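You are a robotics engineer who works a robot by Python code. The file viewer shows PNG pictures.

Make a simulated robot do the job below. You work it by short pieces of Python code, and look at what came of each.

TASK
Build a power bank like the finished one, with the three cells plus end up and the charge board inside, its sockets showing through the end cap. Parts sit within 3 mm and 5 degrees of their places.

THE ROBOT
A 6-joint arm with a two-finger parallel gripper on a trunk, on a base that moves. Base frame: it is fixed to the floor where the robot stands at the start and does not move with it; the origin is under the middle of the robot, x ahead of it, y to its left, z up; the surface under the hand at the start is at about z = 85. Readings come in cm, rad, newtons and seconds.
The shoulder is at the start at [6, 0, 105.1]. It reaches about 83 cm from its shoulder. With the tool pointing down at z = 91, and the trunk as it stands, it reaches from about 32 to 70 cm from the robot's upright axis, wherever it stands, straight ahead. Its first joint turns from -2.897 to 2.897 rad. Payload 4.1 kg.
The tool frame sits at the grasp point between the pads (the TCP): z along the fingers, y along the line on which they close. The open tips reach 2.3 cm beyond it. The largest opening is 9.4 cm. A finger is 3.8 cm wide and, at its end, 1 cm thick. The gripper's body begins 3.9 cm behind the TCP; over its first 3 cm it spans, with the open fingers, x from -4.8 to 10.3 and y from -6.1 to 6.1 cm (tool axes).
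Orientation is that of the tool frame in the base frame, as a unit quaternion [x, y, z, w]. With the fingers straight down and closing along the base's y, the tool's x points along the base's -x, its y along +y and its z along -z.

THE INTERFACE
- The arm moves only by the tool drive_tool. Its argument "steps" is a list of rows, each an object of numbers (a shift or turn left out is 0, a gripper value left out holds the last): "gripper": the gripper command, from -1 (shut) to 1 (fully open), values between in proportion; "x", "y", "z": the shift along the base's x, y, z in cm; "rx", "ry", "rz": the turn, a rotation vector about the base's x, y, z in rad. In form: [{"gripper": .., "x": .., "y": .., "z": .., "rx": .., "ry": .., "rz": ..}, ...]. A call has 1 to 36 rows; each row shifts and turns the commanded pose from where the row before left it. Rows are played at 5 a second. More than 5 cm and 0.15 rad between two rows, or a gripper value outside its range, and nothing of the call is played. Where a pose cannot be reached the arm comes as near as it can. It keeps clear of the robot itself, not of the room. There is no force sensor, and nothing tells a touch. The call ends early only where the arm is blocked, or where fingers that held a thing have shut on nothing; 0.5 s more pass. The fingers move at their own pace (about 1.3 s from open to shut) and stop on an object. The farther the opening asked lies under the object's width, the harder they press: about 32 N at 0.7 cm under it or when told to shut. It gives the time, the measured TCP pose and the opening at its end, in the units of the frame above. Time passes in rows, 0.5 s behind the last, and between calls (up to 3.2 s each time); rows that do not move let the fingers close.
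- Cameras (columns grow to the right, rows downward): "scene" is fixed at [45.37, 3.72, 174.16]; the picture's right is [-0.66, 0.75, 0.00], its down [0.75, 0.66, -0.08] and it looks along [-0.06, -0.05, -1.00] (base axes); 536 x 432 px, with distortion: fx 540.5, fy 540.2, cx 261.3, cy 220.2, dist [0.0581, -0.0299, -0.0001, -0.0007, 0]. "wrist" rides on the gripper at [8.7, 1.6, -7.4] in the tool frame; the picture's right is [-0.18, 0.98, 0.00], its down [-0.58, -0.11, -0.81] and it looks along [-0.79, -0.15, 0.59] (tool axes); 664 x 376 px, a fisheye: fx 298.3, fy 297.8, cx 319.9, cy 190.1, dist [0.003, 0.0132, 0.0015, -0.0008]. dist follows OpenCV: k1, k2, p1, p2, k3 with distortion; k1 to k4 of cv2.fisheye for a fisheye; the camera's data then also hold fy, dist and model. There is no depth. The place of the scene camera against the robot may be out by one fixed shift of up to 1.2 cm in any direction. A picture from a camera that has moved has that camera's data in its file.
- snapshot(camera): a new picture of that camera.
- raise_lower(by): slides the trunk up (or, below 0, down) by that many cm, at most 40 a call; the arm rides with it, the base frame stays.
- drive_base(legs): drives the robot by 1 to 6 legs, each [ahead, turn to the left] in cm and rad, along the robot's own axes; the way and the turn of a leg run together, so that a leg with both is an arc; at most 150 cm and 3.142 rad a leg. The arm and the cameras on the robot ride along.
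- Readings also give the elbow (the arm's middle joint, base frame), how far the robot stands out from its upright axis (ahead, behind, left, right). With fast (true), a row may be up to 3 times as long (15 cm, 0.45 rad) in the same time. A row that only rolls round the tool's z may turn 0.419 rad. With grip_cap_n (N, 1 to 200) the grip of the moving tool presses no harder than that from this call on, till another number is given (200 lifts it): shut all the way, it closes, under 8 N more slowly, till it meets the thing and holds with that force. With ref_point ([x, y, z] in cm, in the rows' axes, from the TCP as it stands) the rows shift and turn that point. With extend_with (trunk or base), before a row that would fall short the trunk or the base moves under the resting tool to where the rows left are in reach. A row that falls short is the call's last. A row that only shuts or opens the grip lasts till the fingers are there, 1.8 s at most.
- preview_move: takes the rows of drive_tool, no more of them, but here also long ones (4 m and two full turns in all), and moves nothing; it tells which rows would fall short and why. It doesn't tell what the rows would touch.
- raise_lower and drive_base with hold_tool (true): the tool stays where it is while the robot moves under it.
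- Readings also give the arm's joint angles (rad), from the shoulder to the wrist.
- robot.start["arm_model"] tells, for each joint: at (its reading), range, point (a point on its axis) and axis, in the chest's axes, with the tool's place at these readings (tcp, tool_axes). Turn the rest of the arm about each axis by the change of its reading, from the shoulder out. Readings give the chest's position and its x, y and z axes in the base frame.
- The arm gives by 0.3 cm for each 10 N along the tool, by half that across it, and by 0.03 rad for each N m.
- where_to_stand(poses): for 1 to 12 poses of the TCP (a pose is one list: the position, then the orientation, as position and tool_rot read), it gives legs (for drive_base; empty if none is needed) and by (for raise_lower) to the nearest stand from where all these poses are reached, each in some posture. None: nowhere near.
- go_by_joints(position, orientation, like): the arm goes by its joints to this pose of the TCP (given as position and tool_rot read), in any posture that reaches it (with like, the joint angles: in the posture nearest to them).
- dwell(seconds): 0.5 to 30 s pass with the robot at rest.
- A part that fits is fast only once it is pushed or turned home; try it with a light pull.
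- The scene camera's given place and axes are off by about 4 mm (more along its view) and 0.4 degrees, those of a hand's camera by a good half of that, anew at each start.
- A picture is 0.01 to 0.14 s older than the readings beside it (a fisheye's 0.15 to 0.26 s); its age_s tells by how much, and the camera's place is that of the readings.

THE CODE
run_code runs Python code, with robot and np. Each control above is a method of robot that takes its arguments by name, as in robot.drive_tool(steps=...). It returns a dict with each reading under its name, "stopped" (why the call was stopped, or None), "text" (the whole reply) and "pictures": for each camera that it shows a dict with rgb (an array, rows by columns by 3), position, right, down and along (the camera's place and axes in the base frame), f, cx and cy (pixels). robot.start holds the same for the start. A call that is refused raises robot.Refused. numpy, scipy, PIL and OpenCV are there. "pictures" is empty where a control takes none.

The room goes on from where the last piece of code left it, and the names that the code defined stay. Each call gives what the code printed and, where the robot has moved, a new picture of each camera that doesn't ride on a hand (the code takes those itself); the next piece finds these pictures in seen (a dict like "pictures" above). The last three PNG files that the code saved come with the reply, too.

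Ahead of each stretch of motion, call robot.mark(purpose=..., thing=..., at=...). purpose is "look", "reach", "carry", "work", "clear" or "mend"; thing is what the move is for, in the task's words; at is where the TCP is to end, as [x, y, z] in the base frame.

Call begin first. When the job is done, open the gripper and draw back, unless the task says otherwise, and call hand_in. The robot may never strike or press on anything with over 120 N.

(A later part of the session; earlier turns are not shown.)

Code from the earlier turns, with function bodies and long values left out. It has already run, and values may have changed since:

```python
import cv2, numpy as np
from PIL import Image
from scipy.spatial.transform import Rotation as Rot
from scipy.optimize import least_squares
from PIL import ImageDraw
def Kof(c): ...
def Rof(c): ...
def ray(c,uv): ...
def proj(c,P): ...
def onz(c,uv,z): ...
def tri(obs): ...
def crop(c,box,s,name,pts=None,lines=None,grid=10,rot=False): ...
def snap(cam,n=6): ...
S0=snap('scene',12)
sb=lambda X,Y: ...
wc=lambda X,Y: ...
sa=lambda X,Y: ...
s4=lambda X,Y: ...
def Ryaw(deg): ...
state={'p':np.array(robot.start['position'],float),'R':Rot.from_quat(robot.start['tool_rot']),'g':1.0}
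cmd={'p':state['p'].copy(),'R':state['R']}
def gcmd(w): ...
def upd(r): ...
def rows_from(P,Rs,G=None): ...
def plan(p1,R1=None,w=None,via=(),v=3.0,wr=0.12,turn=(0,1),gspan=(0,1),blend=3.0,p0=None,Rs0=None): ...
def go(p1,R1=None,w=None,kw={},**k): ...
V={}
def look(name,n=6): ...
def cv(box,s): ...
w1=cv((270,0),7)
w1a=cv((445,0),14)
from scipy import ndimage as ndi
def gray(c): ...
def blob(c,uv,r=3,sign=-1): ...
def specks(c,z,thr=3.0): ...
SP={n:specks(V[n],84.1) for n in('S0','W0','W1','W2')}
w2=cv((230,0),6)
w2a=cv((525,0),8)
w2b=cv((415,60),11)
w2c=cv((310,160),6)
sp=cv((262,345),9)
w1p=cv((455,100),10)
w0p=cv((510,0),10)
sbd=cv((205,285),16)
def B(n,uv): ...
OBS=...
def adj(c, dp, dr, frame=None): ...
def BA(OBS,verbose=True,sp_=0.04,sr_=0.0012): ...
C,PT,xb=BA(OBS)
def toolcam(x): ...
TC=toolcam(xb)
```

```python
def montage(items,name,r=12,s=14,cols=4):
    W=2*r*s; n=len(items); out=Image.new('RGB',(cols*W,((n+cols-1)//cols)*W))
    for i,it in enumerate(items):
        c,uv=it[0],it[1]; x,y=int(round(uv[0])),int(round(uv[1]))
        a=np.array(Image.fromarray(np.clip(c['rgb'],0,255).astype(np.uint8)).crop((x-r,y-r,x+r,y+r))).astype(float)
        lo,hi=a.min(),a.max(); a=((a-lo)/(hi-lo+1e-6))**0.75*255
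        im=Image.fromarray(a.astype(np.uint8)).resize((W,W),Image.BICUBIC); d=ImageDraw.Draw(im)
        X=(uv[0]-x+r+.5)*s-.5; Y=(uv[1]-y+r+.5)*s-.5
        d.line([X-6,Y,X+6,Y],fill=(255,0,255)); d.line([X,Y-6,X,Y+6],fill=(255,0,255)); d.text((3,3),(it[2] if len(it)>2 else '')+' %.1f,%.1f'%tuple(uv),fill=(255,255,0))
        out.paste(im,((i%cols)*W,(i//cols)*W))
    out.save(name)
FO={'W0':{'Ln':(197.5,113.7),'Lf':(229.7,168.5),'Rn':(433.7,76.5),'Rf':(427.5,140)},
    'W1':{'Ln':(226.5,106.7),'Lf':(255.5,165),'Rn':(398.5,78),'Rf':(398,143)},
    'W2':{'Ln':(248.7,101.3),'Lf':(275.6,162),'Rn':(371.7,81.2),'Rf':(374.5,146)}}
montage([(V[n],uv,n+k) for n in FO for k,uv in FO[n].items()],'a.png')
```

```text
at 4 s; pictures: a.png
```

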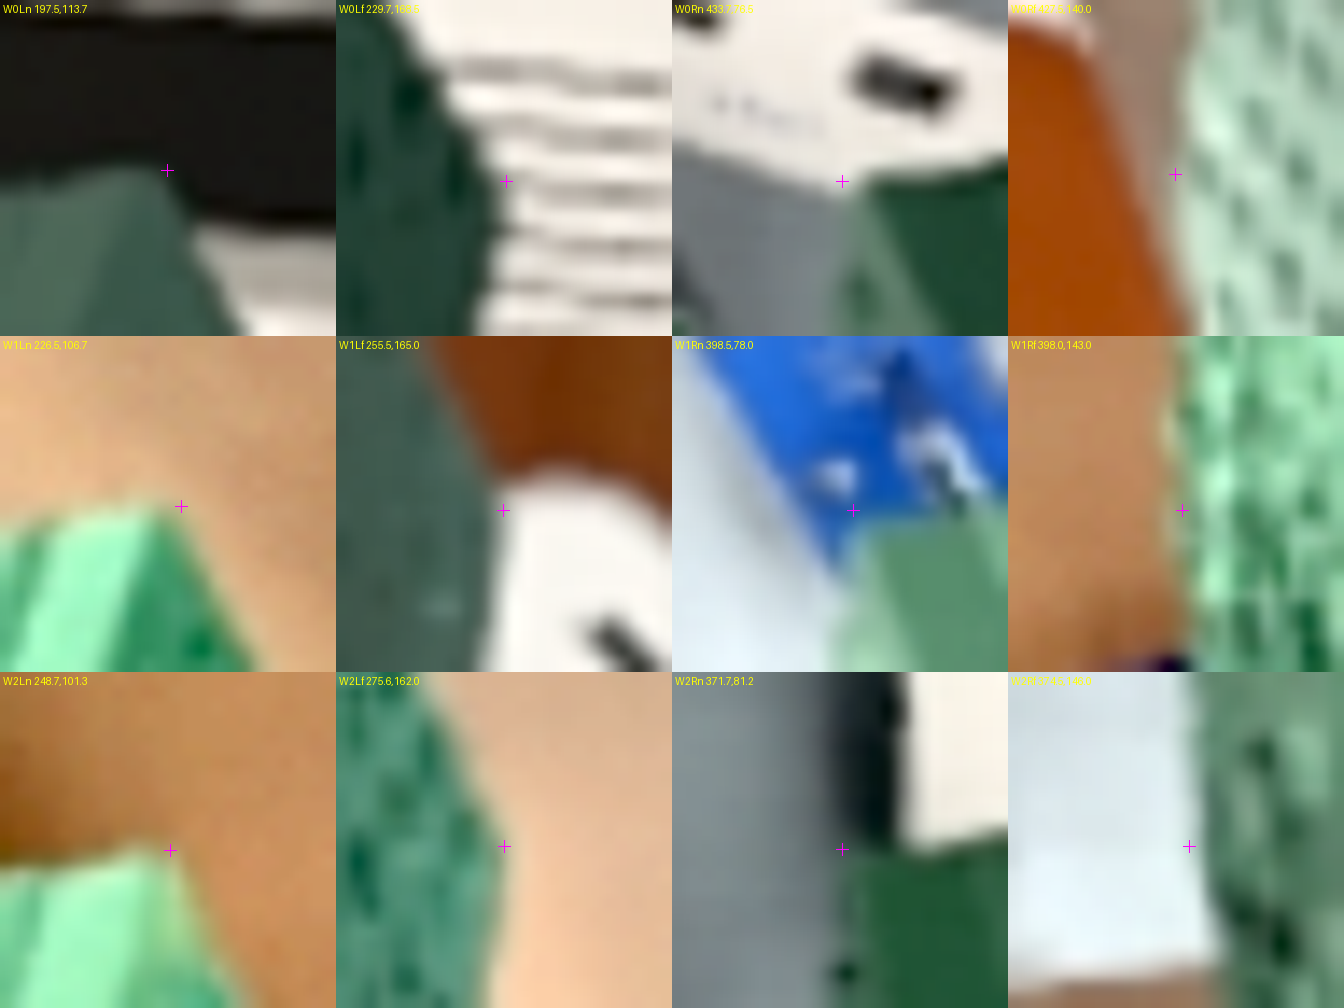

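```python
FO={'W0':{'Ln':(197.2,113.2),'Lf':(230.0,170.0),'Rn':(433.9,76.4)},
    'W1':{'Ln':(225.3,106.3),'Lf':(256.2,165),'Rn':(398.6,78.6)},
    'W2':{'Ln':(248.5,101.0),'Lf':(275.9,161.3),'Rn':(371.9,81.9)}}
TC0=toolcam(np.zeros(12))
def fing(T,q):
    r=[]
    for n in FO:
        h=V[n]['w']/2+q[0]; a=1.9+q[1]; z=2.3+q[2]
        r.append((proj(T,[[a,-h,z],[-a,-h,z],[a,h,z]])-np.array([FO[n][k] for k in('Ln','Lf','Rn')])).ravel())
    return np.concatenate(r)
s=least_squares(lambda x:np.r_[fing(adj(TC0,x[:3],x[3:6]),x[6:])/0.4,x/np.r_[[.2]*3,[.004]*3,.2,.05,.05]],np.zeros(9))
print(s.x[:3],np.degrees(s.x[3:6]),s.x[6:],s.fun, adj(TC0,s.x[:3],s.x[3:6])['position'])
def BA(OBS,verbose=True,sp_=0.05,sr_=0.003):
    names=sorted({n for o in OBS.values() for n in o if n[0]=='W'}); keys=list(OBS)
    P0=np.array([PT[k] if k in PT else tri([(V[n],np.array(uv)) for n,uv in OBS[k].items()])[0] for k in keys])
    idx={n:[i for i,k in enumerate(keys) if n in OBS[k]] for n in names+['S0']}
    uvs={n:np.array([OBS[keys[i]][n] for i in idx[n]]) for n in idx}
    spi=[i for i,k in enumerate(keys) if k.startswith('sp')]; ci=[i for i,k in enumerate(keys) if k.startswith('cell')]; wi=[i for i,k in enumerate(keys) if k.startswith('well')]
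    def cams(x):
        C={'S0':adj(V['S0'],x[0:3],x[3:6])}
        for j,n in enumerate(names): C[n]=adj(V[n],x[6:9]+x[15+6*j:18+6*j],x[9:12]+x[18+6*j:21+6*j])
        return C
    nc=15+6*len(names)
    sig=np.r_[[.8]*3,[.006]*3,[.2]*3,[.004]*3,.2,.05,.05,np.tile([sp_]*3+[sr_]*3,len(names))]
    def f(x):
        C=cams(x); P=x[nc:].reshape(-1,3); r=[x[:nc]/sig,fing(adj(TC0,x[6:9],x[9:12]),x[12:15])/0.5]
        for n in idx: r.append(((proj(C[n],P[idx[n]])-uvs[n])/0.2).ravel())
        r.append((P[spi,2]-P[spi,2].mean())/0.01); r.append((P[ci,2]-P[ci,2].mean())/0.01); r.append((P[wi,2]-P[wi,2].mean())/0.01)
        return np.concatenate(r)
    s=least_squares(f,np.r_[np.zeros(nc),P0.ravel()],loss='soft_l1',f_scale=3,x_scale='jac')
    C=cams(s.x); P=s.x[nc:].reshape(-1,3); sd=np.sqrt(np.diag(np.linalg.inv(s.jac.T@s.jac)))
    print('cost',s.cost,len(s.fun)-len(s.x))
    print('scene',s.x[:3],np.degrees(s.x[3:6]),'mount',s.x[6:9],np.degrees(s.x[9:12]),'sd',sd[6:9],np.degrees(sd[9:12]),'fing',s.x[12:15])
    T=adj(TC0,s.x[6:9],s.x[9:12])
    for j,n in enumerate(names):
        R=Rof(C[n])@Rof(T).T; p=C[n]['position']-R@T['position']; C[n]['vp']=p; C[n]['vR']=Rot.from_matrix(R)
        print(n,'tool seen - cmd',p-V[n]['cp'],np.degrees((Rot.from_matrix(R)*V[n]['cR'].inv()).as_rotvec()),' - read',p-V[n]['tp'])
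    if verbose:
        for i,k in enumerate(keys): print(k,P[i],sd[nc+3*i:nc+3*i+3],'maxres %.2f'%max(np.abs(proj(C[n],P[i])[0]-OBS[k][n]).max() for n in OBS[k]))
    return C,dict(zip(keys,P)),s.x,T
C,PT,xb,TC=BA(OBS)
```

```text
[0.03 0.1  0.5 ] [-0.05  0.1   0.06] [ 0.12 -0.03 -0.01] [-0.95 -0.26  1.46 -2.87 -0.01 -0.9   1.22 -0.06 -0.47  0.27 -0.39  0.79
  0.01  0.97 -1.08  2.63  0.31 -0.6   0.15  0.5   2.48 -0.2   0.42  0.26
  0.59 -0.6  -0.27] [ 8.2   1.6  -7.16]
cost 65.55049911481791 134
scene [-0.57 -0.1   1.37] [ 0.06  0.2  -0.46] mount [0.01 0.05 0.44] [-0.31  0.17  0.19] sd [0.03 0.05 0.08] [0.13 0.13 0.1 ] fing [ 0.13 -0.02 -0.01]
W0 tool seen - cmd [0.07 0.01 0.04] [-0.13 -0.14  0.08]  - read [0.07 0.01 0.04]
W1 tool seen - cmd [-0.06 -0.11  0.24] [ 0.05  0.26 -0.51]  - read [-0.03 -0.07  0.08]
W2 tool seen - cmd [0.11 0.05 0.03] [0.12 0.09 0.07]  - read [-0.04  0.01 -0.07]
cell1 [59.8  -4.63 92.09] [0.07 0.07 0.11] maxres 0.12
cell2 [61.47 -0.18 92.08] [0.08 0.08 0.11] maxres 0.27
cell3 [63.14  4.28 92.08] [0.09 0.09 0.11] maxres 0.16
capC [57.03  0.53 86.37] [0.08 0.08 0.13] maxres 0.13
capA [58.18  3.12 86.46] [0.09 0.09 0.14] maxres 0.05
sp1 [48.12 -7.73 85.65] [0.07 0.07 0.13] maxres 0.13
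sp2 [51.25  0.81 85.65] [0.07 0.08 0.13] maxres 0.10
sp3 [52.68  5.97 85.65] [0.08 0.09 0.13] maxres 0.14
sp4 [58.88 -8.74 85.65] [0.08 0.07 0.13] maxres 0.05
sp5 [57.75 -3.81 85.65] [0.08 0.07 0.13] maxres 0.25
sp6 [50.5   3.58 85.65] [0.07 0.09 0.13] maxres 0.36
sp7 [54.75 -0.75 85.65] [0.07 0.08 0.13] maxres 0.19
sp8 [53.2   8.9  85.65] [0.08 0.1  0.13] maxres 0.03
sp9 [63.07 -2.65 85.65] [0.09 0.08 0.13] maxres 0.23
sp10 [61.13 -6.28 85.65] [0.09 0.07 0.13] maxres 0.08
screw2 [44.48  9.6  85.98] [0.08 0.11 0.14] maxres 0.14
earA [45.94 10.12 85.85] [0.08 0.11 0.14] maxres 0.23
earB [43.71 11.   85.76] [0.08 0.11 0.14] maxres 0.24
ps1 [53.   19.57 85.95] [0.1  0.14 0.15] maxres 0.17
ps2 [56.46 28.87 85.99] [0.12 0.17 0.17] maxres 0.13
pe1 [53.77 18.2  85.73] [0.1  0.13 0.15] maxres 0.38
pe2 [51.5  19.06 85.77] [0.1  0.14 0.15] maxres 0.24
pc1 [46.88 23.14 86.15] [0.1  0.15 0.15] maxres 0.10
b1 [52.76  3.42 86.47] [0.07 0.09 0.13] maxres 0.40
b2 [54.61  2.76 86.43] [0.07 0.08 0.13] maxres 0.25
b4 [56.59  7.96 86.46] [0.08 0.1  0.14] maxres 0.49
ind [54.41  5.82 86.75] [0.08 0.09 0.13] maxres 0.48
post1 [42.72  3.28 94.11] [0.07 0.08 0.11] maxres 0.03
post2 [43.47  5.21 94.13] [0.07 0.09 0.11] maxres 0.18
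well1 [41.81  2.47 88.43] [0.07 0.09 0.13] maxres 0.11
well2 [42.55  4.39 88.43] [0.07 0.09 0.13] maxres 0.14
well3 [43.27  6.36 88.43] [0.07 0.1  0.13] maxres 0.20
at 4 s; pictures: none, as the robot has not moved
```

```python
r=robot.snapshot(camera='wrist'); print({k:v for k,v in r.items() if k!='pictures'}); c=r['pictures']['wrist']; print(c['position'],c['age_s'],V['W2']['position'],V['W2']['age_s'],V['W1']['age_s'])
c=snap('wrist',6)
for uv in [(292.23,20.84),(359.52,25.92),(468.69,128.8),(471.66,44.94)]: print(blob(c,uv)[0]-uv)
def circ(c0,r,axis=(0,0,1),n=48,a0=0,a1=2*np.pi):
    a=np.array(axis,float); a/=np.linalg.norm(a); e1=np.cross([0,1,0],a); e1/=np.linalg.norm(e1); e2=np.cross(a,e1)
    t=np.linspace(a0,a1,n); return np.array(c0)+r*(np.outer(np.cos(t),e1)+np.outer(np.sin(t),e2))
c=C['W2']; L=[]
for k in('cell1','cell2'):
    p=PT[k]
    for dz in(-0.1,-1.15,-5.0): L.append(proj(c,circ(p+[0,0,dz],0.91)))
crop(c,(290,5,375,170),7,'a.png',lines=L)
L=[proj(c,circ(PT[k],r_)) for k in('well1','well2','well3') for r_ in(0.95,1.05)]
L+=[proj(c,[PT[k]-[0,0,z] for z in np.linspace(0,8,10)]) for k in('post1','post2')]
crop(c,(555,15,655,145),9,'b.png',lines=L)
```

```text
{'stopped': None, 'text': 'taken', 'taken': ''}
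[ 55.83 -11.89 103.94] 0.232 [ 55.83 -11.89 103.94] 0.232 0.241
[-0.01 -0.  ]
[ 0. -0.]
[ 0.01 -0.01]
[-0.  0.]
at 4 s; pictures: a.png, b.png
```

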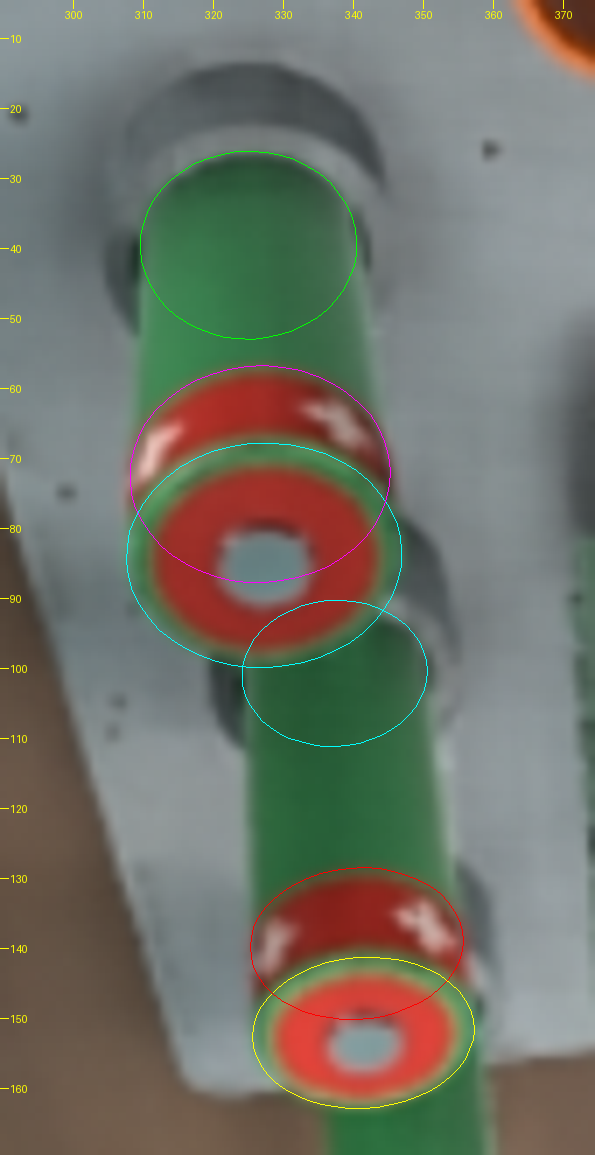

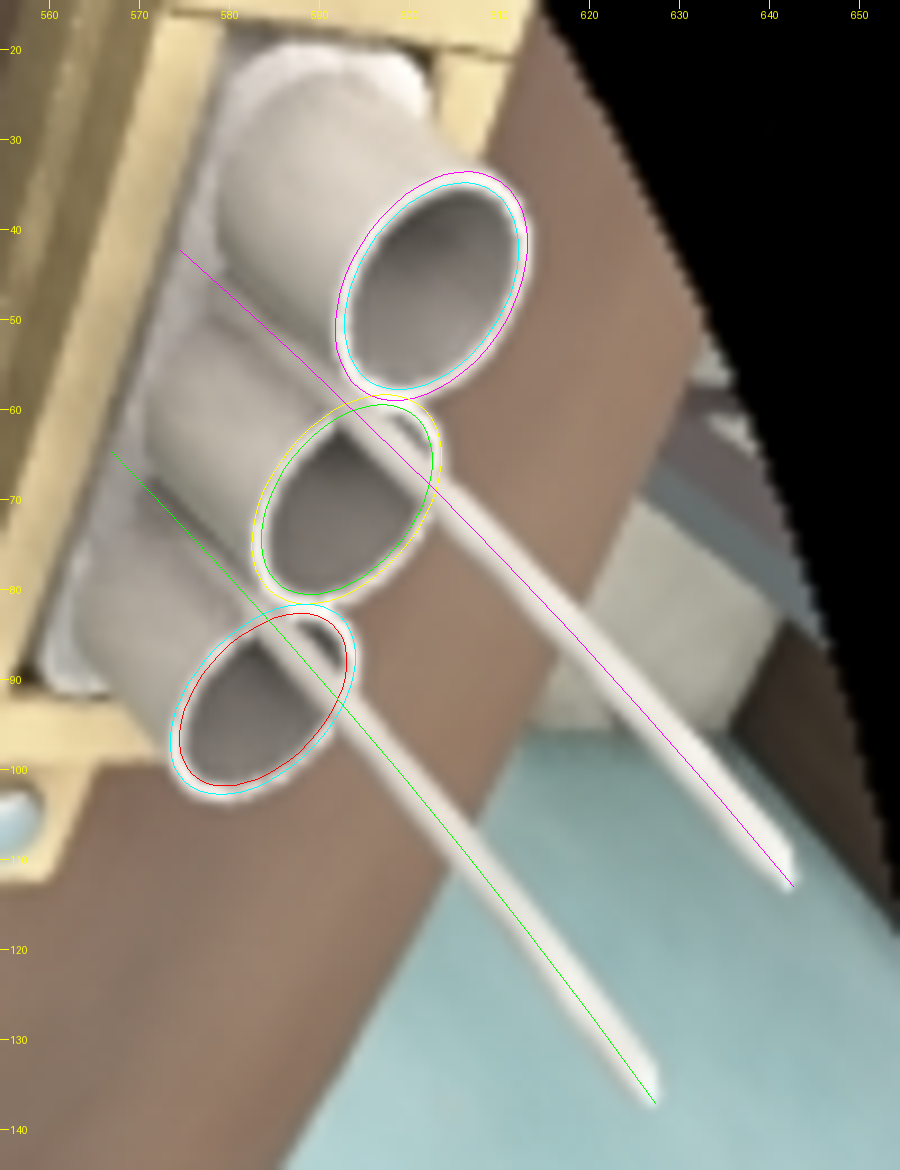

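```python
YAW=69.45
eV=np.array([np.cos(np.radians(YAW)),np.sin(np.radians(YAW)),0]); eU=np.array([eV[1],-eV[0],0]); eZ=np.array([0,0,1.])
def go(p1,R1=None,w=None,kw={},settle=1,pre=[],**k):
    rows,R1=plan(p1,R1,w,**k)
    r=robot.drive_tool(steps=pre+rows+[dict(x=0.0)]*settle,**kw)
    cmd['p']=np.array(p1,float); cmd['R']=R1
    if w is not None: state['g']=gcmd(w)
    upd(r); return r
def grip(w,**kw):
    r=robot.drive_tool(steps=[dict(gripper=gcmd(w))],**kw); state['g']=gcmd(w); upd(r); return r
robot.mark(purpose='reach',thing='first cell',at=[59.78,-4.64,92.2])
r=go([59.78,-4.64,92.2],Ryaw(YAW),3.4,v=1.6,via=[[59.78,-4.64,94.8]],blend=1)
c=look('W3'); crop(c,(0,0,664,376),2,'a.png',grid=50)
print(c['cR'].inv().apply(c['position']-c['cp']))
crop(c,(250,40,420,200),6,'b.png',lines=[proj(TC,circ([0,0,z],0.91)) for z in (0.21,5.1)])
```

```text
t 5.7 pos [59.85 -4.59 92.25] ypr [69.38  0.16  0.03] w 3.48 stopped None | cmd [59.78 -4.64 92.2 ] err [0.07 0.05 0.05] [ 0.03  0.16 -0.07]
[ 8.67  1.49 -7.45]
at 6 s; pictures: scene, a.png, b.png
```

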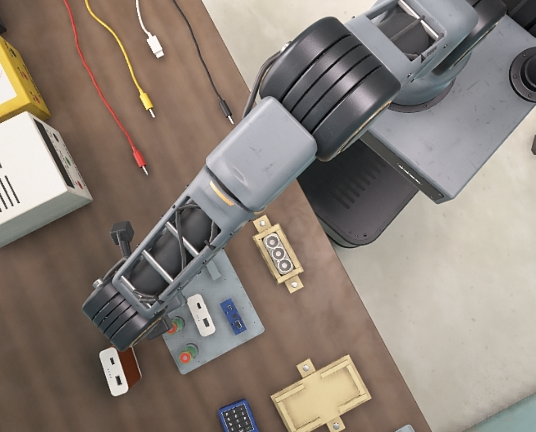

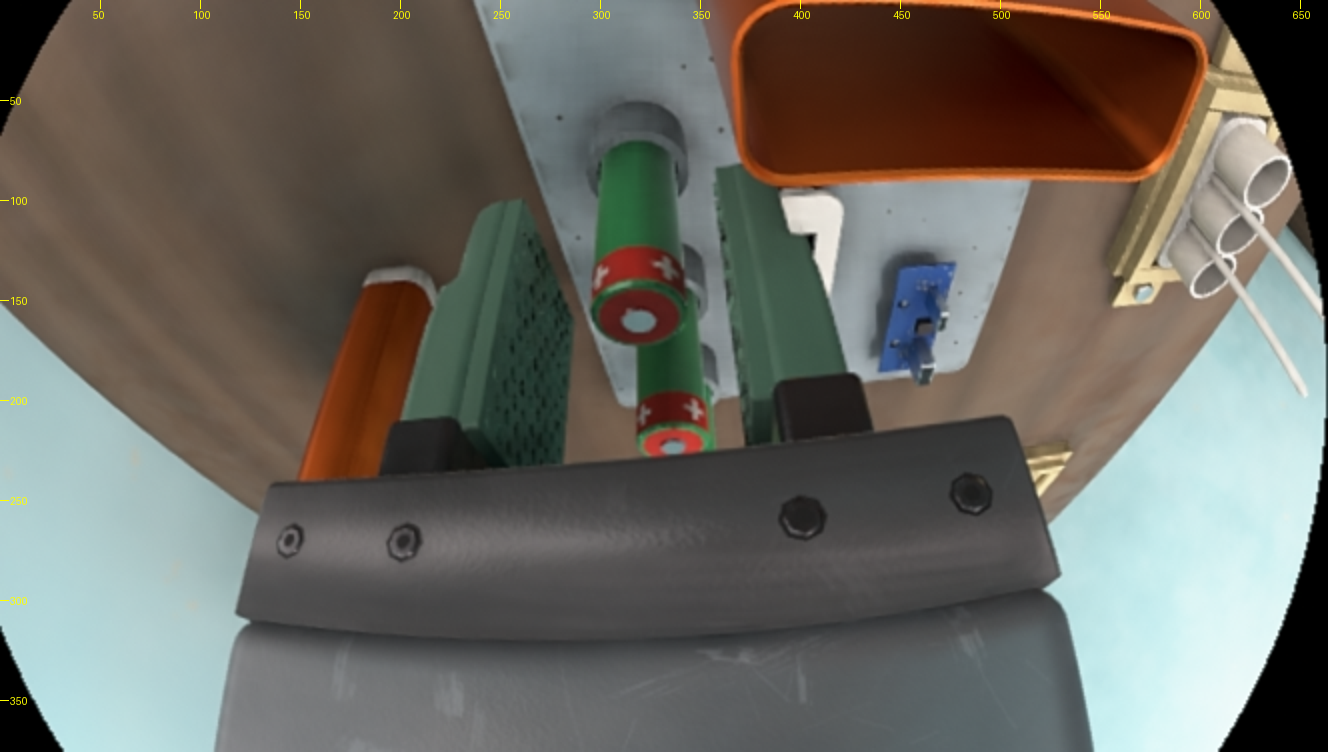

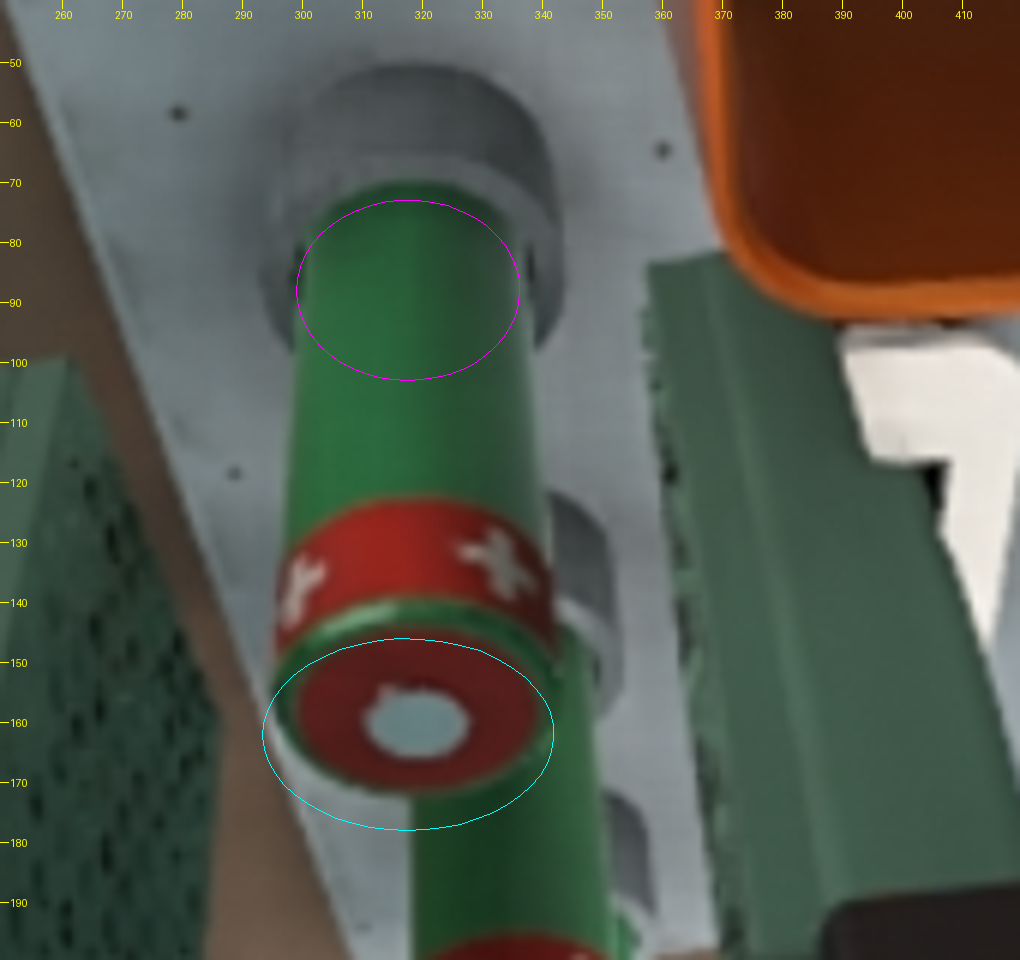

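```python
def sample(c,uv):
    im=c['rgb']; return np.stack([ndi.map_coordinates(im[...,k],[uv[:,1],uv[:,0]],order=1,mode='nearest') for k in range(3)],1)
def track(cn,k,ref,rad=5,search=8):
    P=onz(C[ref],[OBS[k][ref]],PT[k][2])[0]; uv=proj(cn,P)[0]
    if not(rad<uv[0]<664-rad and rad<uv[1]<376-rad): return None
    Y,X=np.mgrid[-rad:rad+1,-rad:rad+1]; g=np.c_[X.ravel(),Y.ravel()]; g=g[np.hypot(*g.T)<=rad+.3]
    T=sample(C[ref],proj(C[ref],onz(cn,uv+g,P[2]))); T=T-T.mean(0); T/=np.linalg.norm(T)
    def sc_(d):
        I=sample(cn,uv+g+d); I=I-I.mean(0); return (I*T).sum()/np.linalg.norm(I)
    best=max(((sc_(np.array([a,b])),a,b) for a in range(-search,search+1) for b in range(-search,search+1)))
    from scipy.optimize import minimize
    s=minimize(lambda d:-sc_(d),np.array(best[1:],float),method='Nelder-Mead',options=dict(xatol=.01,fatol=1e-5,initial_simplex=np.array(best[1:],float)+np.array([[0,0],[.5,0],[0,.5]])))
    return uv+s.x,-s.fun,s.x
def autotrack(n,refs,keys=None,search=8):
    cn=adj(V[n],xb[6:9],xb[9:12]) if n not in C else C[n]; out={}
    for k in (keys or OBS):
        if k not in PT: continue
        ref=[r for r in refs if r in OBS[k]]
        if not ref: continue
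        t=track(cn,k,ref[0],rad=12 if k[:4] in('well','cell') else 5,search=search)
        if t and t[1]>0.8: out[k]=t[0]; print(k,ref[0],t[0],round(t[1],3),t[2])
    return out
o=autotrack('W3',['W2','W1'])
montage([(V['W3'],uv,k) for k,uv in o.items()],'a.png',r=14,s=8,cols=6)
```

```text
cell1 W2 [319.26 160.17] 0.859 [-2.44 -4.17]
sp3 W2 [479.58 146.29] 0.905 [-1.05 -1.76]
sp5 W2 [359.81  64.62] 0.957 [-2.28 -3.47]
sp6 W2 [504.16 113.44] 0.996 [-0.86 -2.28]
sp8 W2 [477.48 170.82] 0.943 [-1.1  -1.53]
sp9 W2 [288.57 118.52] 0.96 [-2.63 -2.89]
sp10 W2 [279.35  58.45] 0.982 [-2.41 -3.85]
screw2 W2 [571.4  145.88] 0.925 [-0.99 -1.37]
earA W2 [555.78 153.38] 0.996 [-1.17 -1.61]
earB W2 [575.63 151.25] 0.994 [-0.82 -1.35]
pe1 W2 [491.59 224.65] 0.815 [10.36  1.33]
pc1 W2 [536.14 225.29] 0.965 [-1.32 -0.59]
b1 W2 [478.16 131.06] 0.994 [-1.04 -2.52]
b2 W2 [448.64 132.74] 0.837 [-2.5  -3.19]
ind W2 [461.63 164.09] 0.975 [-1.36 -2.17]
post2 W2 [652.91 197.6 ] 0.847 [ 0.23 -2.43]
well1 W2 [633.43  91.11] 0.985 [-0.42 -2.1 ]
well2 W2 [619.46 115.62] 0.98 [-0.61 -1.73]
well3 W2 [606.32 137.73] 0.962 [-0.62 -1.52]
at 6 s; pictures: a.png
```

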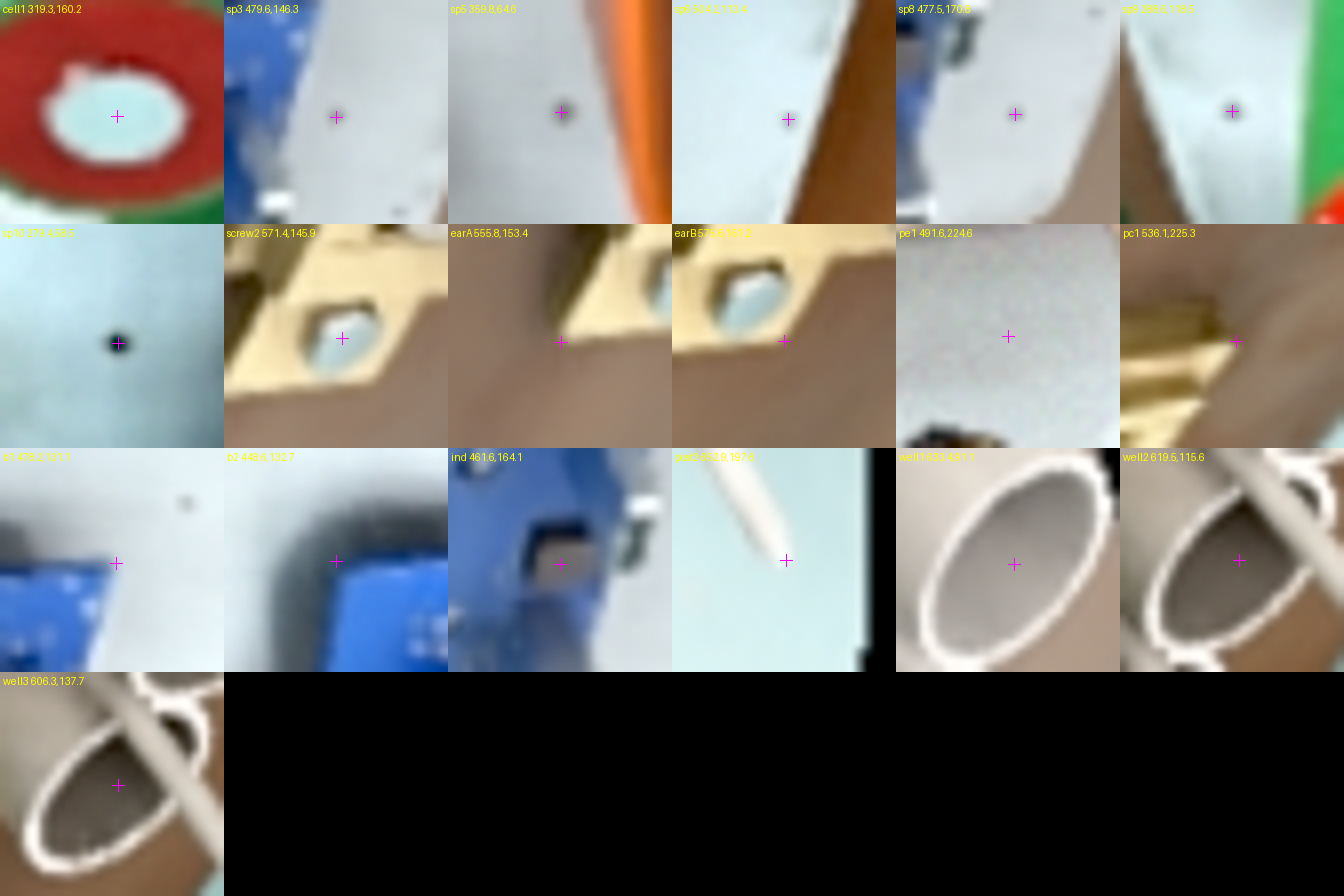

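```python
for k,uv in o.items():
    if k not in('pe1','b2','b1','post2'): OBS[k]['W3']=tuple(uv)
OBS['post2']['W3']=(652.6,197.9)
FO['W3']={'Ln':(261.4,98.5),'Lf':(286.9,159.0),'Rn':(357.3,83.5)}
C,PT,xb,TC=BA(OBS,sp_=0.07)
print('cell in tool',C['W3']['vR'].inv().apply(PT['cell1']-C['W3']['vp']))
```

```text
cost 76.81671479394541 172
scene [-0.51 -0.11  1.28] [ 0.06  0.15 -0.33] mount [0.01 0.07 0.46] [-0.28  0.14  0.2 ] sd [0.03 0.05 0.07] [0.12 0.13 0.1 ] fing [ 0.12 -0.04 -0.01]
W0 tool seen - cmd [ 0.07 -0.01  0.04] [-0.13 -0.1   0.02]  - read [ 0.07 -0.01  0.04]
W1 tool seen - cmd [-0.12 -0.17  0.27] [-0.01  0.19 -0.63]  - read [-0.09 -0.13  0.11]
W2 tool seen - cmd [ 0.11 -0.05  0.02] [ 0.08  0.05 -0.04]  - read [-0.04 -0.09 -0.08]
W3 tool seen - cmd [0.17 0.06 0.05] [-0.1   0.22  0.2 ]  - read [ 0.1   0.01 -0.  ]
cell1 [59.82 -4.69 92.05] [0.07 0.06 0.1 ] maxres 0.12
cell2 [61.5  -0.24 92.04] [0.07 0.07 0.1 ] maxres 0.25
cell3 [63.18  4.22 92.04] [0.08 0.09 0.1 ] maxres 0.17
capC [57.05  0.48 86.31] [0.07 0.08 0.12] maxres 0.12
capA [58.22  3.08 86.39] [0.08 0.08 0.13] maxres 0.04
sp1 [48.12 -7.77 85.59] [0.06 0.07 0.12] maxres 0.08
sp2 [51.27  0.77 85.59] [0.06 0.08 0.12] maxres 0.12
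sp3 [52.71  5.94 85.59] [0.07 0.09 0.12] maxres 0.16
sp4 [58.89 -8.82 85.59] [0.07 0.06 0.12] maxres 0.05
sp5 [57.78 -3.88 85.59] [0.07 0.07 0.12] maxres 0.25
sp6 [50.52  3.55 85.58] [0.07 0.08 0.12] maxres 0.37
sp7 [54.77 -0.8  85.59] [0.06 0.07 0.12] maxres 0.20
sp8 [53.23  8.86 85.59] [0.07 0.1  0.12] maxres 0.07
sp9 [63.1  -2.72 85.59] [0.08 0.07 0.12] maxres 0.23
sp10 [61.15 -6.36 85.59] [0.08 0.06 0.12] maxres 0.12
screw2 [44.51  9.6  85.91] [0.07 0.1  0.13] maxres 0.21
earA [45.96 10.12 85.75] [0.07 0.11 0.13] maxres 0.33
earB [43.73 11.   85.69] [0.08 0.11 0.13] maxres 0.27
ps1 [53.06 19.56 85.87] [0.09 0.13 0.14] maxres 0.17
ps2 [56.55 28.87 85.89] [0.11 0.17 0.15] maxres 0.12
pe1 [53.84 18.19 85.65] [0.09 0.13 0.13] maxres 0.38
pe2 [51.56 19.05 85.69] [0.09 0.13 0.14] maxres 0.24
pc1 [46.95 23.16 86.07] [0.09 0.15 0.14] maxres 0.15
b1 [52.79  3.38 86.41] [0.07 0.08 0.12] maxres 0.37
b2 [54.64  2.72 86.37] [0.07 0.08 0.12] maxres 0.23
b4 [56.64  7.92 86.39] [0.08 0.1  0.13] maxres 0.48
ind [54.45  5.79 86.68] [0.07 0.09 0.12] maxres 0.49
post1 [42.72  3.29 94.05] [0.07 0.08 0.1 ] maxres 0.04
post2 [43.46  5.23 94.06] [0.07 0.09 0.1 ] maxres 0.27
well1 [41.82  2.46 88.37] [0.07 0.08 0.12] maxres 0.12
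well2 [42.56  4.38 88.37] [0.07 0.09 0.12] maxres 0.21
well3 [43.29  6.35 88.37] [0.07 0.09 0.12] maxres 0.22
cell in tool [0.14 0.09 0.2 ]
at 6 s; pictures: none, as the robot has not moved
```

```python
r=grip(0)
c=look('W4')
tgt=PT['well3']+0.2*eV-0.1*eU
robot.mark(purpose='carry',thing='first cell',at=[float(tgt[0]),float(tgt[1]),93.0])
if 1.3<state['w']<2.0:
    r=go([tgt[0],tgt[1],101.6],via=[[59.78,-4.64,102.0]],blend=6)
    c=look('W5'); crop(c,(0,0,664,376),2,'a.png',grid=50)
    crop(c,(250,0,420,200),6,'b.png')
    crop(V['W4'],(250,0,420,200),6,'c.png')
```

```text
t 6.6 pos [59.85 -4.58 92.24] ypr [69.38  0.   -0.  ] w 1.72 stopped None | cmd [59.78 -4.64 92.2 ] err [0.07 0.06 0.04] [ 0.    0.   -0.07]
t 8.7 pos [ 48.27   3.21 101.75] ypr [69.48  0.03 -0.16] w 0.02 stopped stopped in row 9: the held thing left the tool; the commanded pose is now the measured one | cmd [ 43.26   6.57 101.6 ] err [ 5.01 -3.36  0.15] [-0.16  0.03  0.03]
at 9 s; pictures: scene, a.png, b.png, c.png
```

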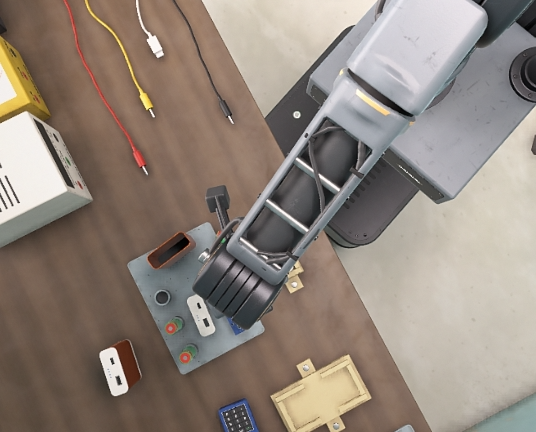

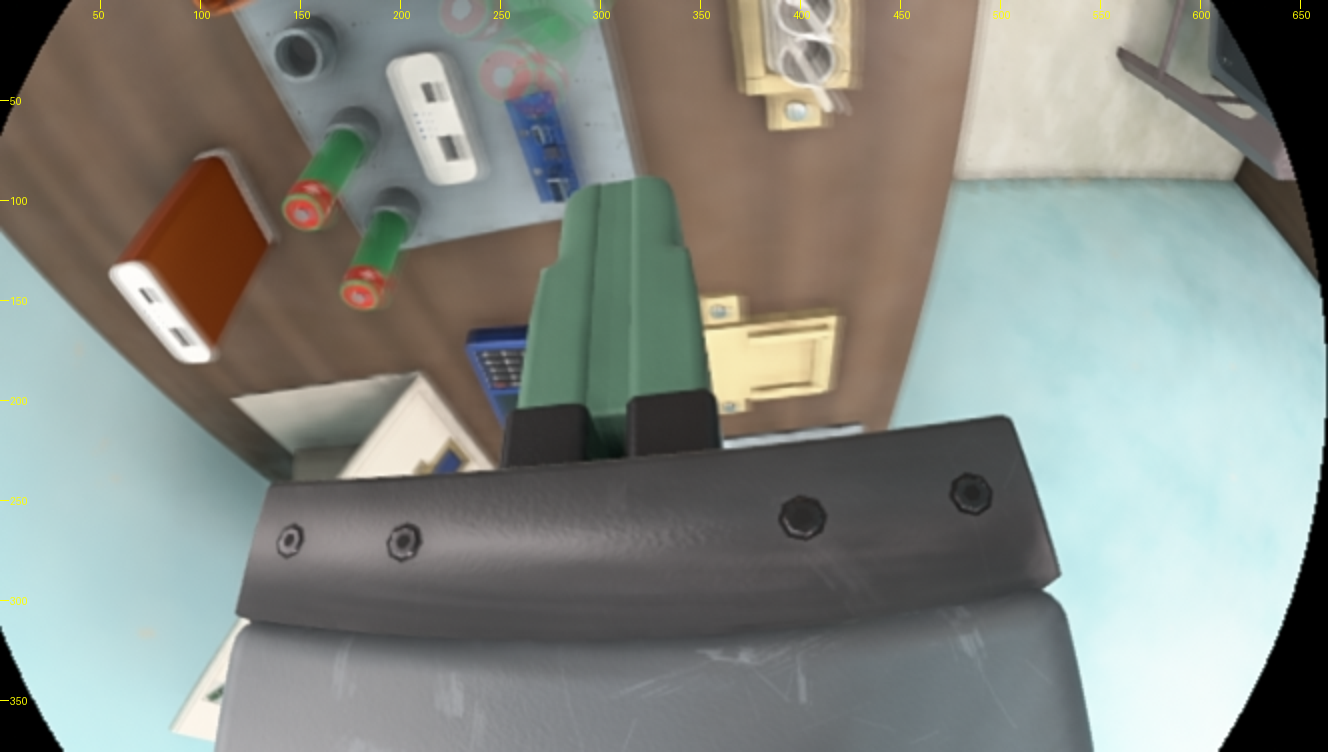

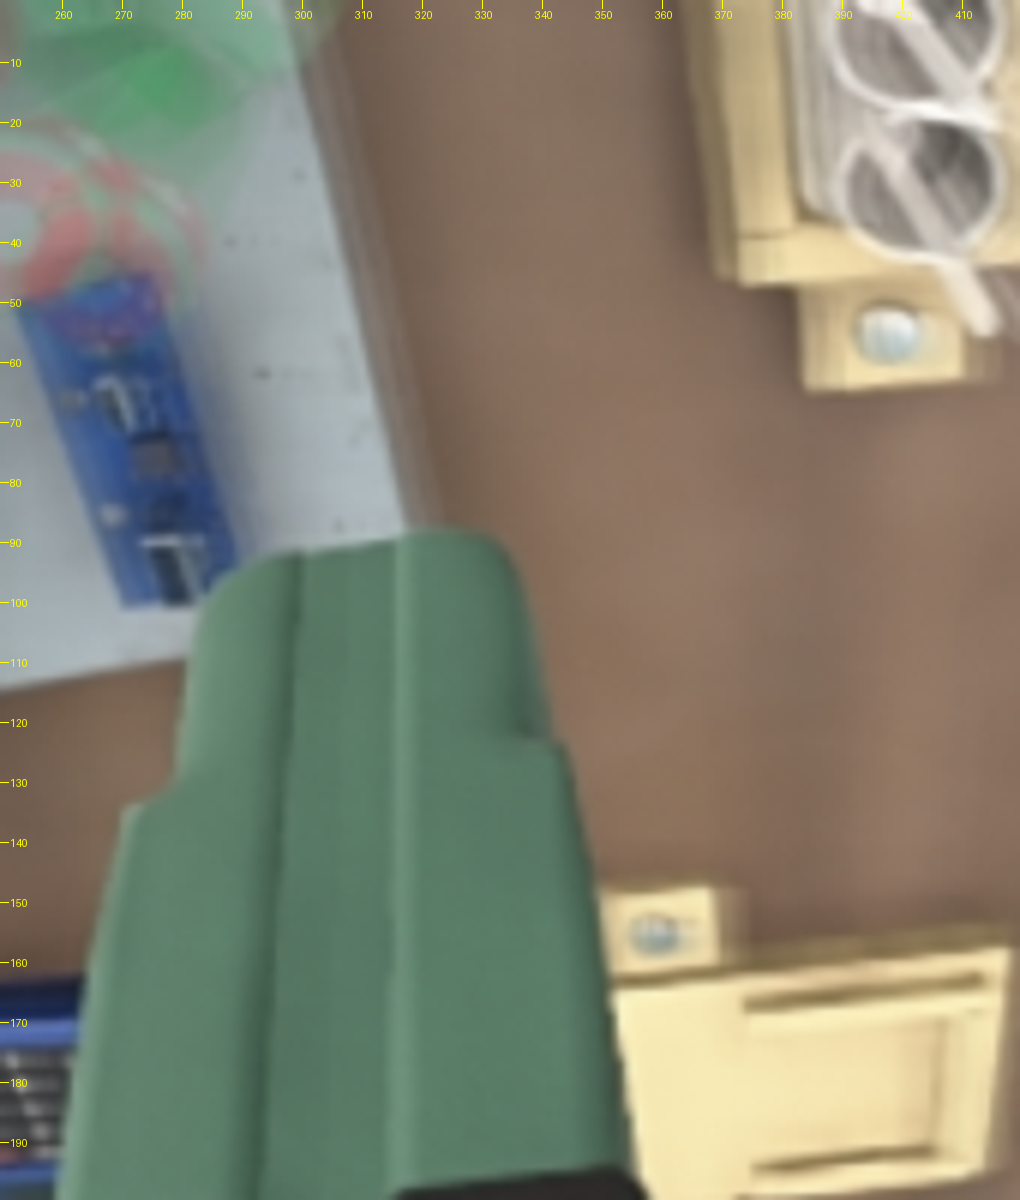

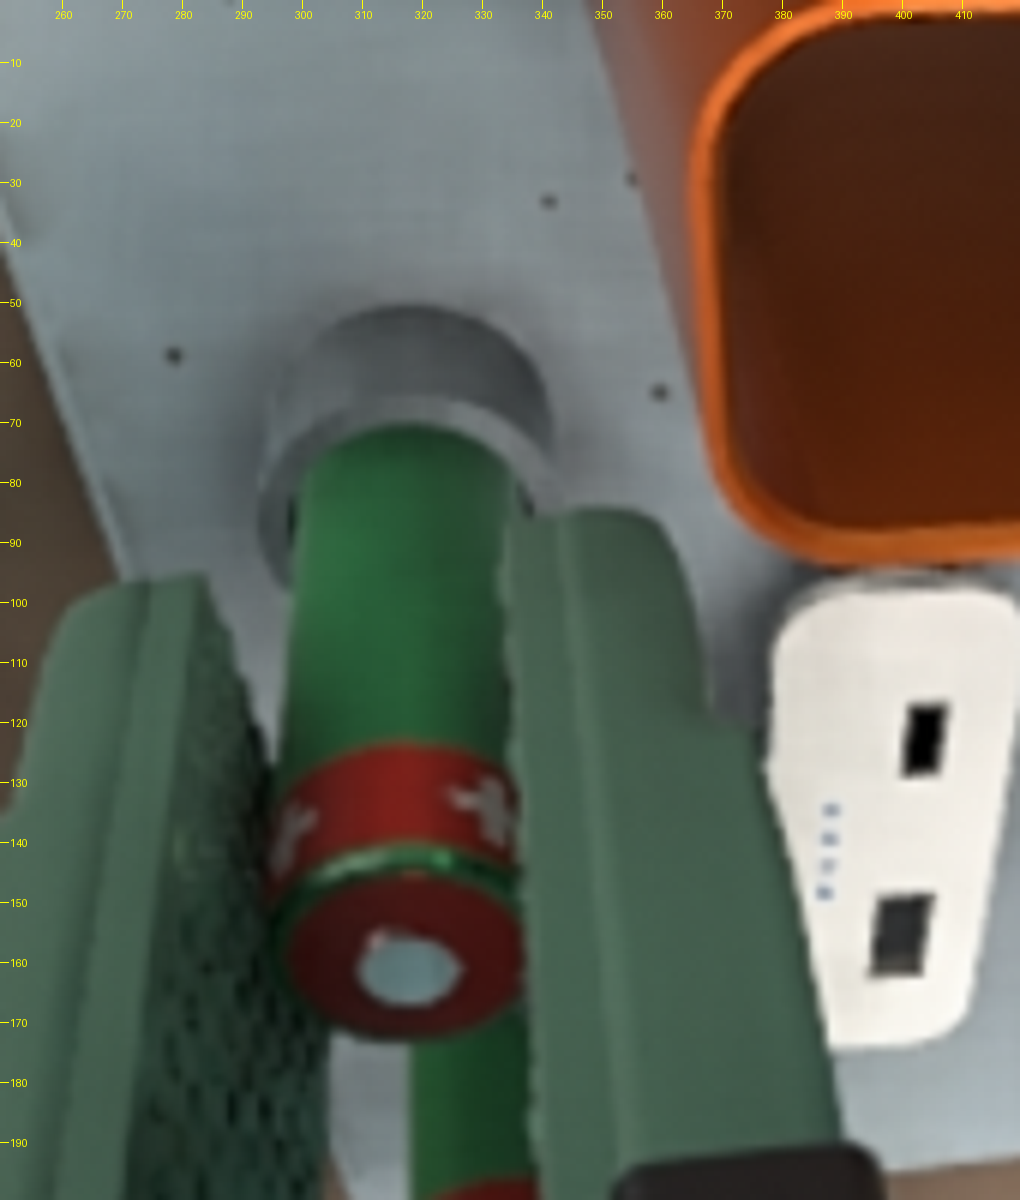

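```python
cmd['p']=state['p'].copy(); cmd['R']=state['R']
print(r['text'])
S1=snap('scene',6); c=look('W6')
crop(S1,(80,170,330,400),5,'a.png'); crop(c,(0,0,664,376),2,'b.png',grid=50); crop(c,(90,0,330,130),6,'c.png')
print(c['position'])
rows,_=plan([tgt[0],tgt[1],101.6],via=[[59.78,-4.64,102.0]],blend=6,p0=[59.78,-4.64,92.2])
for x in rows: print({k:round(v,2) for k,v in x.items()})
```

```text
t: 8.7
position: [48.27, 3.21, 101.75]
tool_rot: [-0.57, 0.822, -0.001, -0.001]
gripper_width: 0.02
joint angles: [-0.075, 0.274, 0.0, 1.852, -0.003, 1.016, -1.134]
elbow: [18.1, 0.56, 134.35]
joints allow a turn about the tool's z of: [4.014, -1.745]
trunk travel left (down, up): [-48.1, 10.9]
robot x, y, heading: [-0.38, -0.04, -0.001]
stands out: [53.8, 25.5, 26.8, 26.8]
chest position: [-0.03, 0.08, 105.02]
chest axes: [[1.0, 0.0001, 0.0005], [-0.0001, 1.0, -0.0003], [-0.0005, 0.0003, 1.0]]
stopped in row 9: the held thing left the tool; the commanded pose is now the measured one
[ 43.79  -4.33 109.2 ]
{'x': 0.0, 'y': 0.0, 'z': 0.96, 'rx': 0.0, 'ry': 0.0, 'rz': 0.0}
{'x': 0.0, 'y': 0.0, 'z': 2.06, 'rx': 0.0, 'ry': 0.0, 'rz': 0.0}
{'x': -0.04, 'y': 0.03, 'z': 2.74, 'rx': 0.0, 'ry': 0.0, 'rz': 0.0}
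{'x': -0.91, 'y': 0.62, 'z': 2.46, 'rx': 0.0, 'ry': 0.0, 'rz': 0.0}
{'x': -1.98, 'y': 1.34, 'z': 1.24, 'rx': 0.0, 'ry': 0.0, 'rz': 0.0}
{'x': -2.25, 'y': 1.53, 'z': 0.22, 'rx': 0.0, 'ry': 0.0, 'rz': 0.0}
{'x': -2.27, 'y': 1.54, 'z': -0.05, 'rx': 0.0, 'ry': 0.0, 'rz': 0.0}
{'x': -2.27, 'y': 1.54, 'z': -0.05, 'rx': 0.0, 'ry': 0.0, 'rz': 0.0}
{'x': -2.27, 'y': 1.54, 'z': -0.05, 'rx': 0.0, 'ry': 0.0, 'rz': 0.0}
{'x': -2.27, 'y': 1.54, 'z': -0.05, 'rx': 0.0, 'ry': 0.0, 'rz': 0.0}
{'x': -1.59, 'y': 1.08, 'z': -0.04, 'rx': 0.0, 'ry': 0.0, 'rz': 0.0}
{'x': -0.68, 'y': 0.46, 'z': -0.02, 'rx': 0.0, 'ry': 0.0, 'rz': 0.0}
at 10 s; pictures: a.png, b.png, c.png
```

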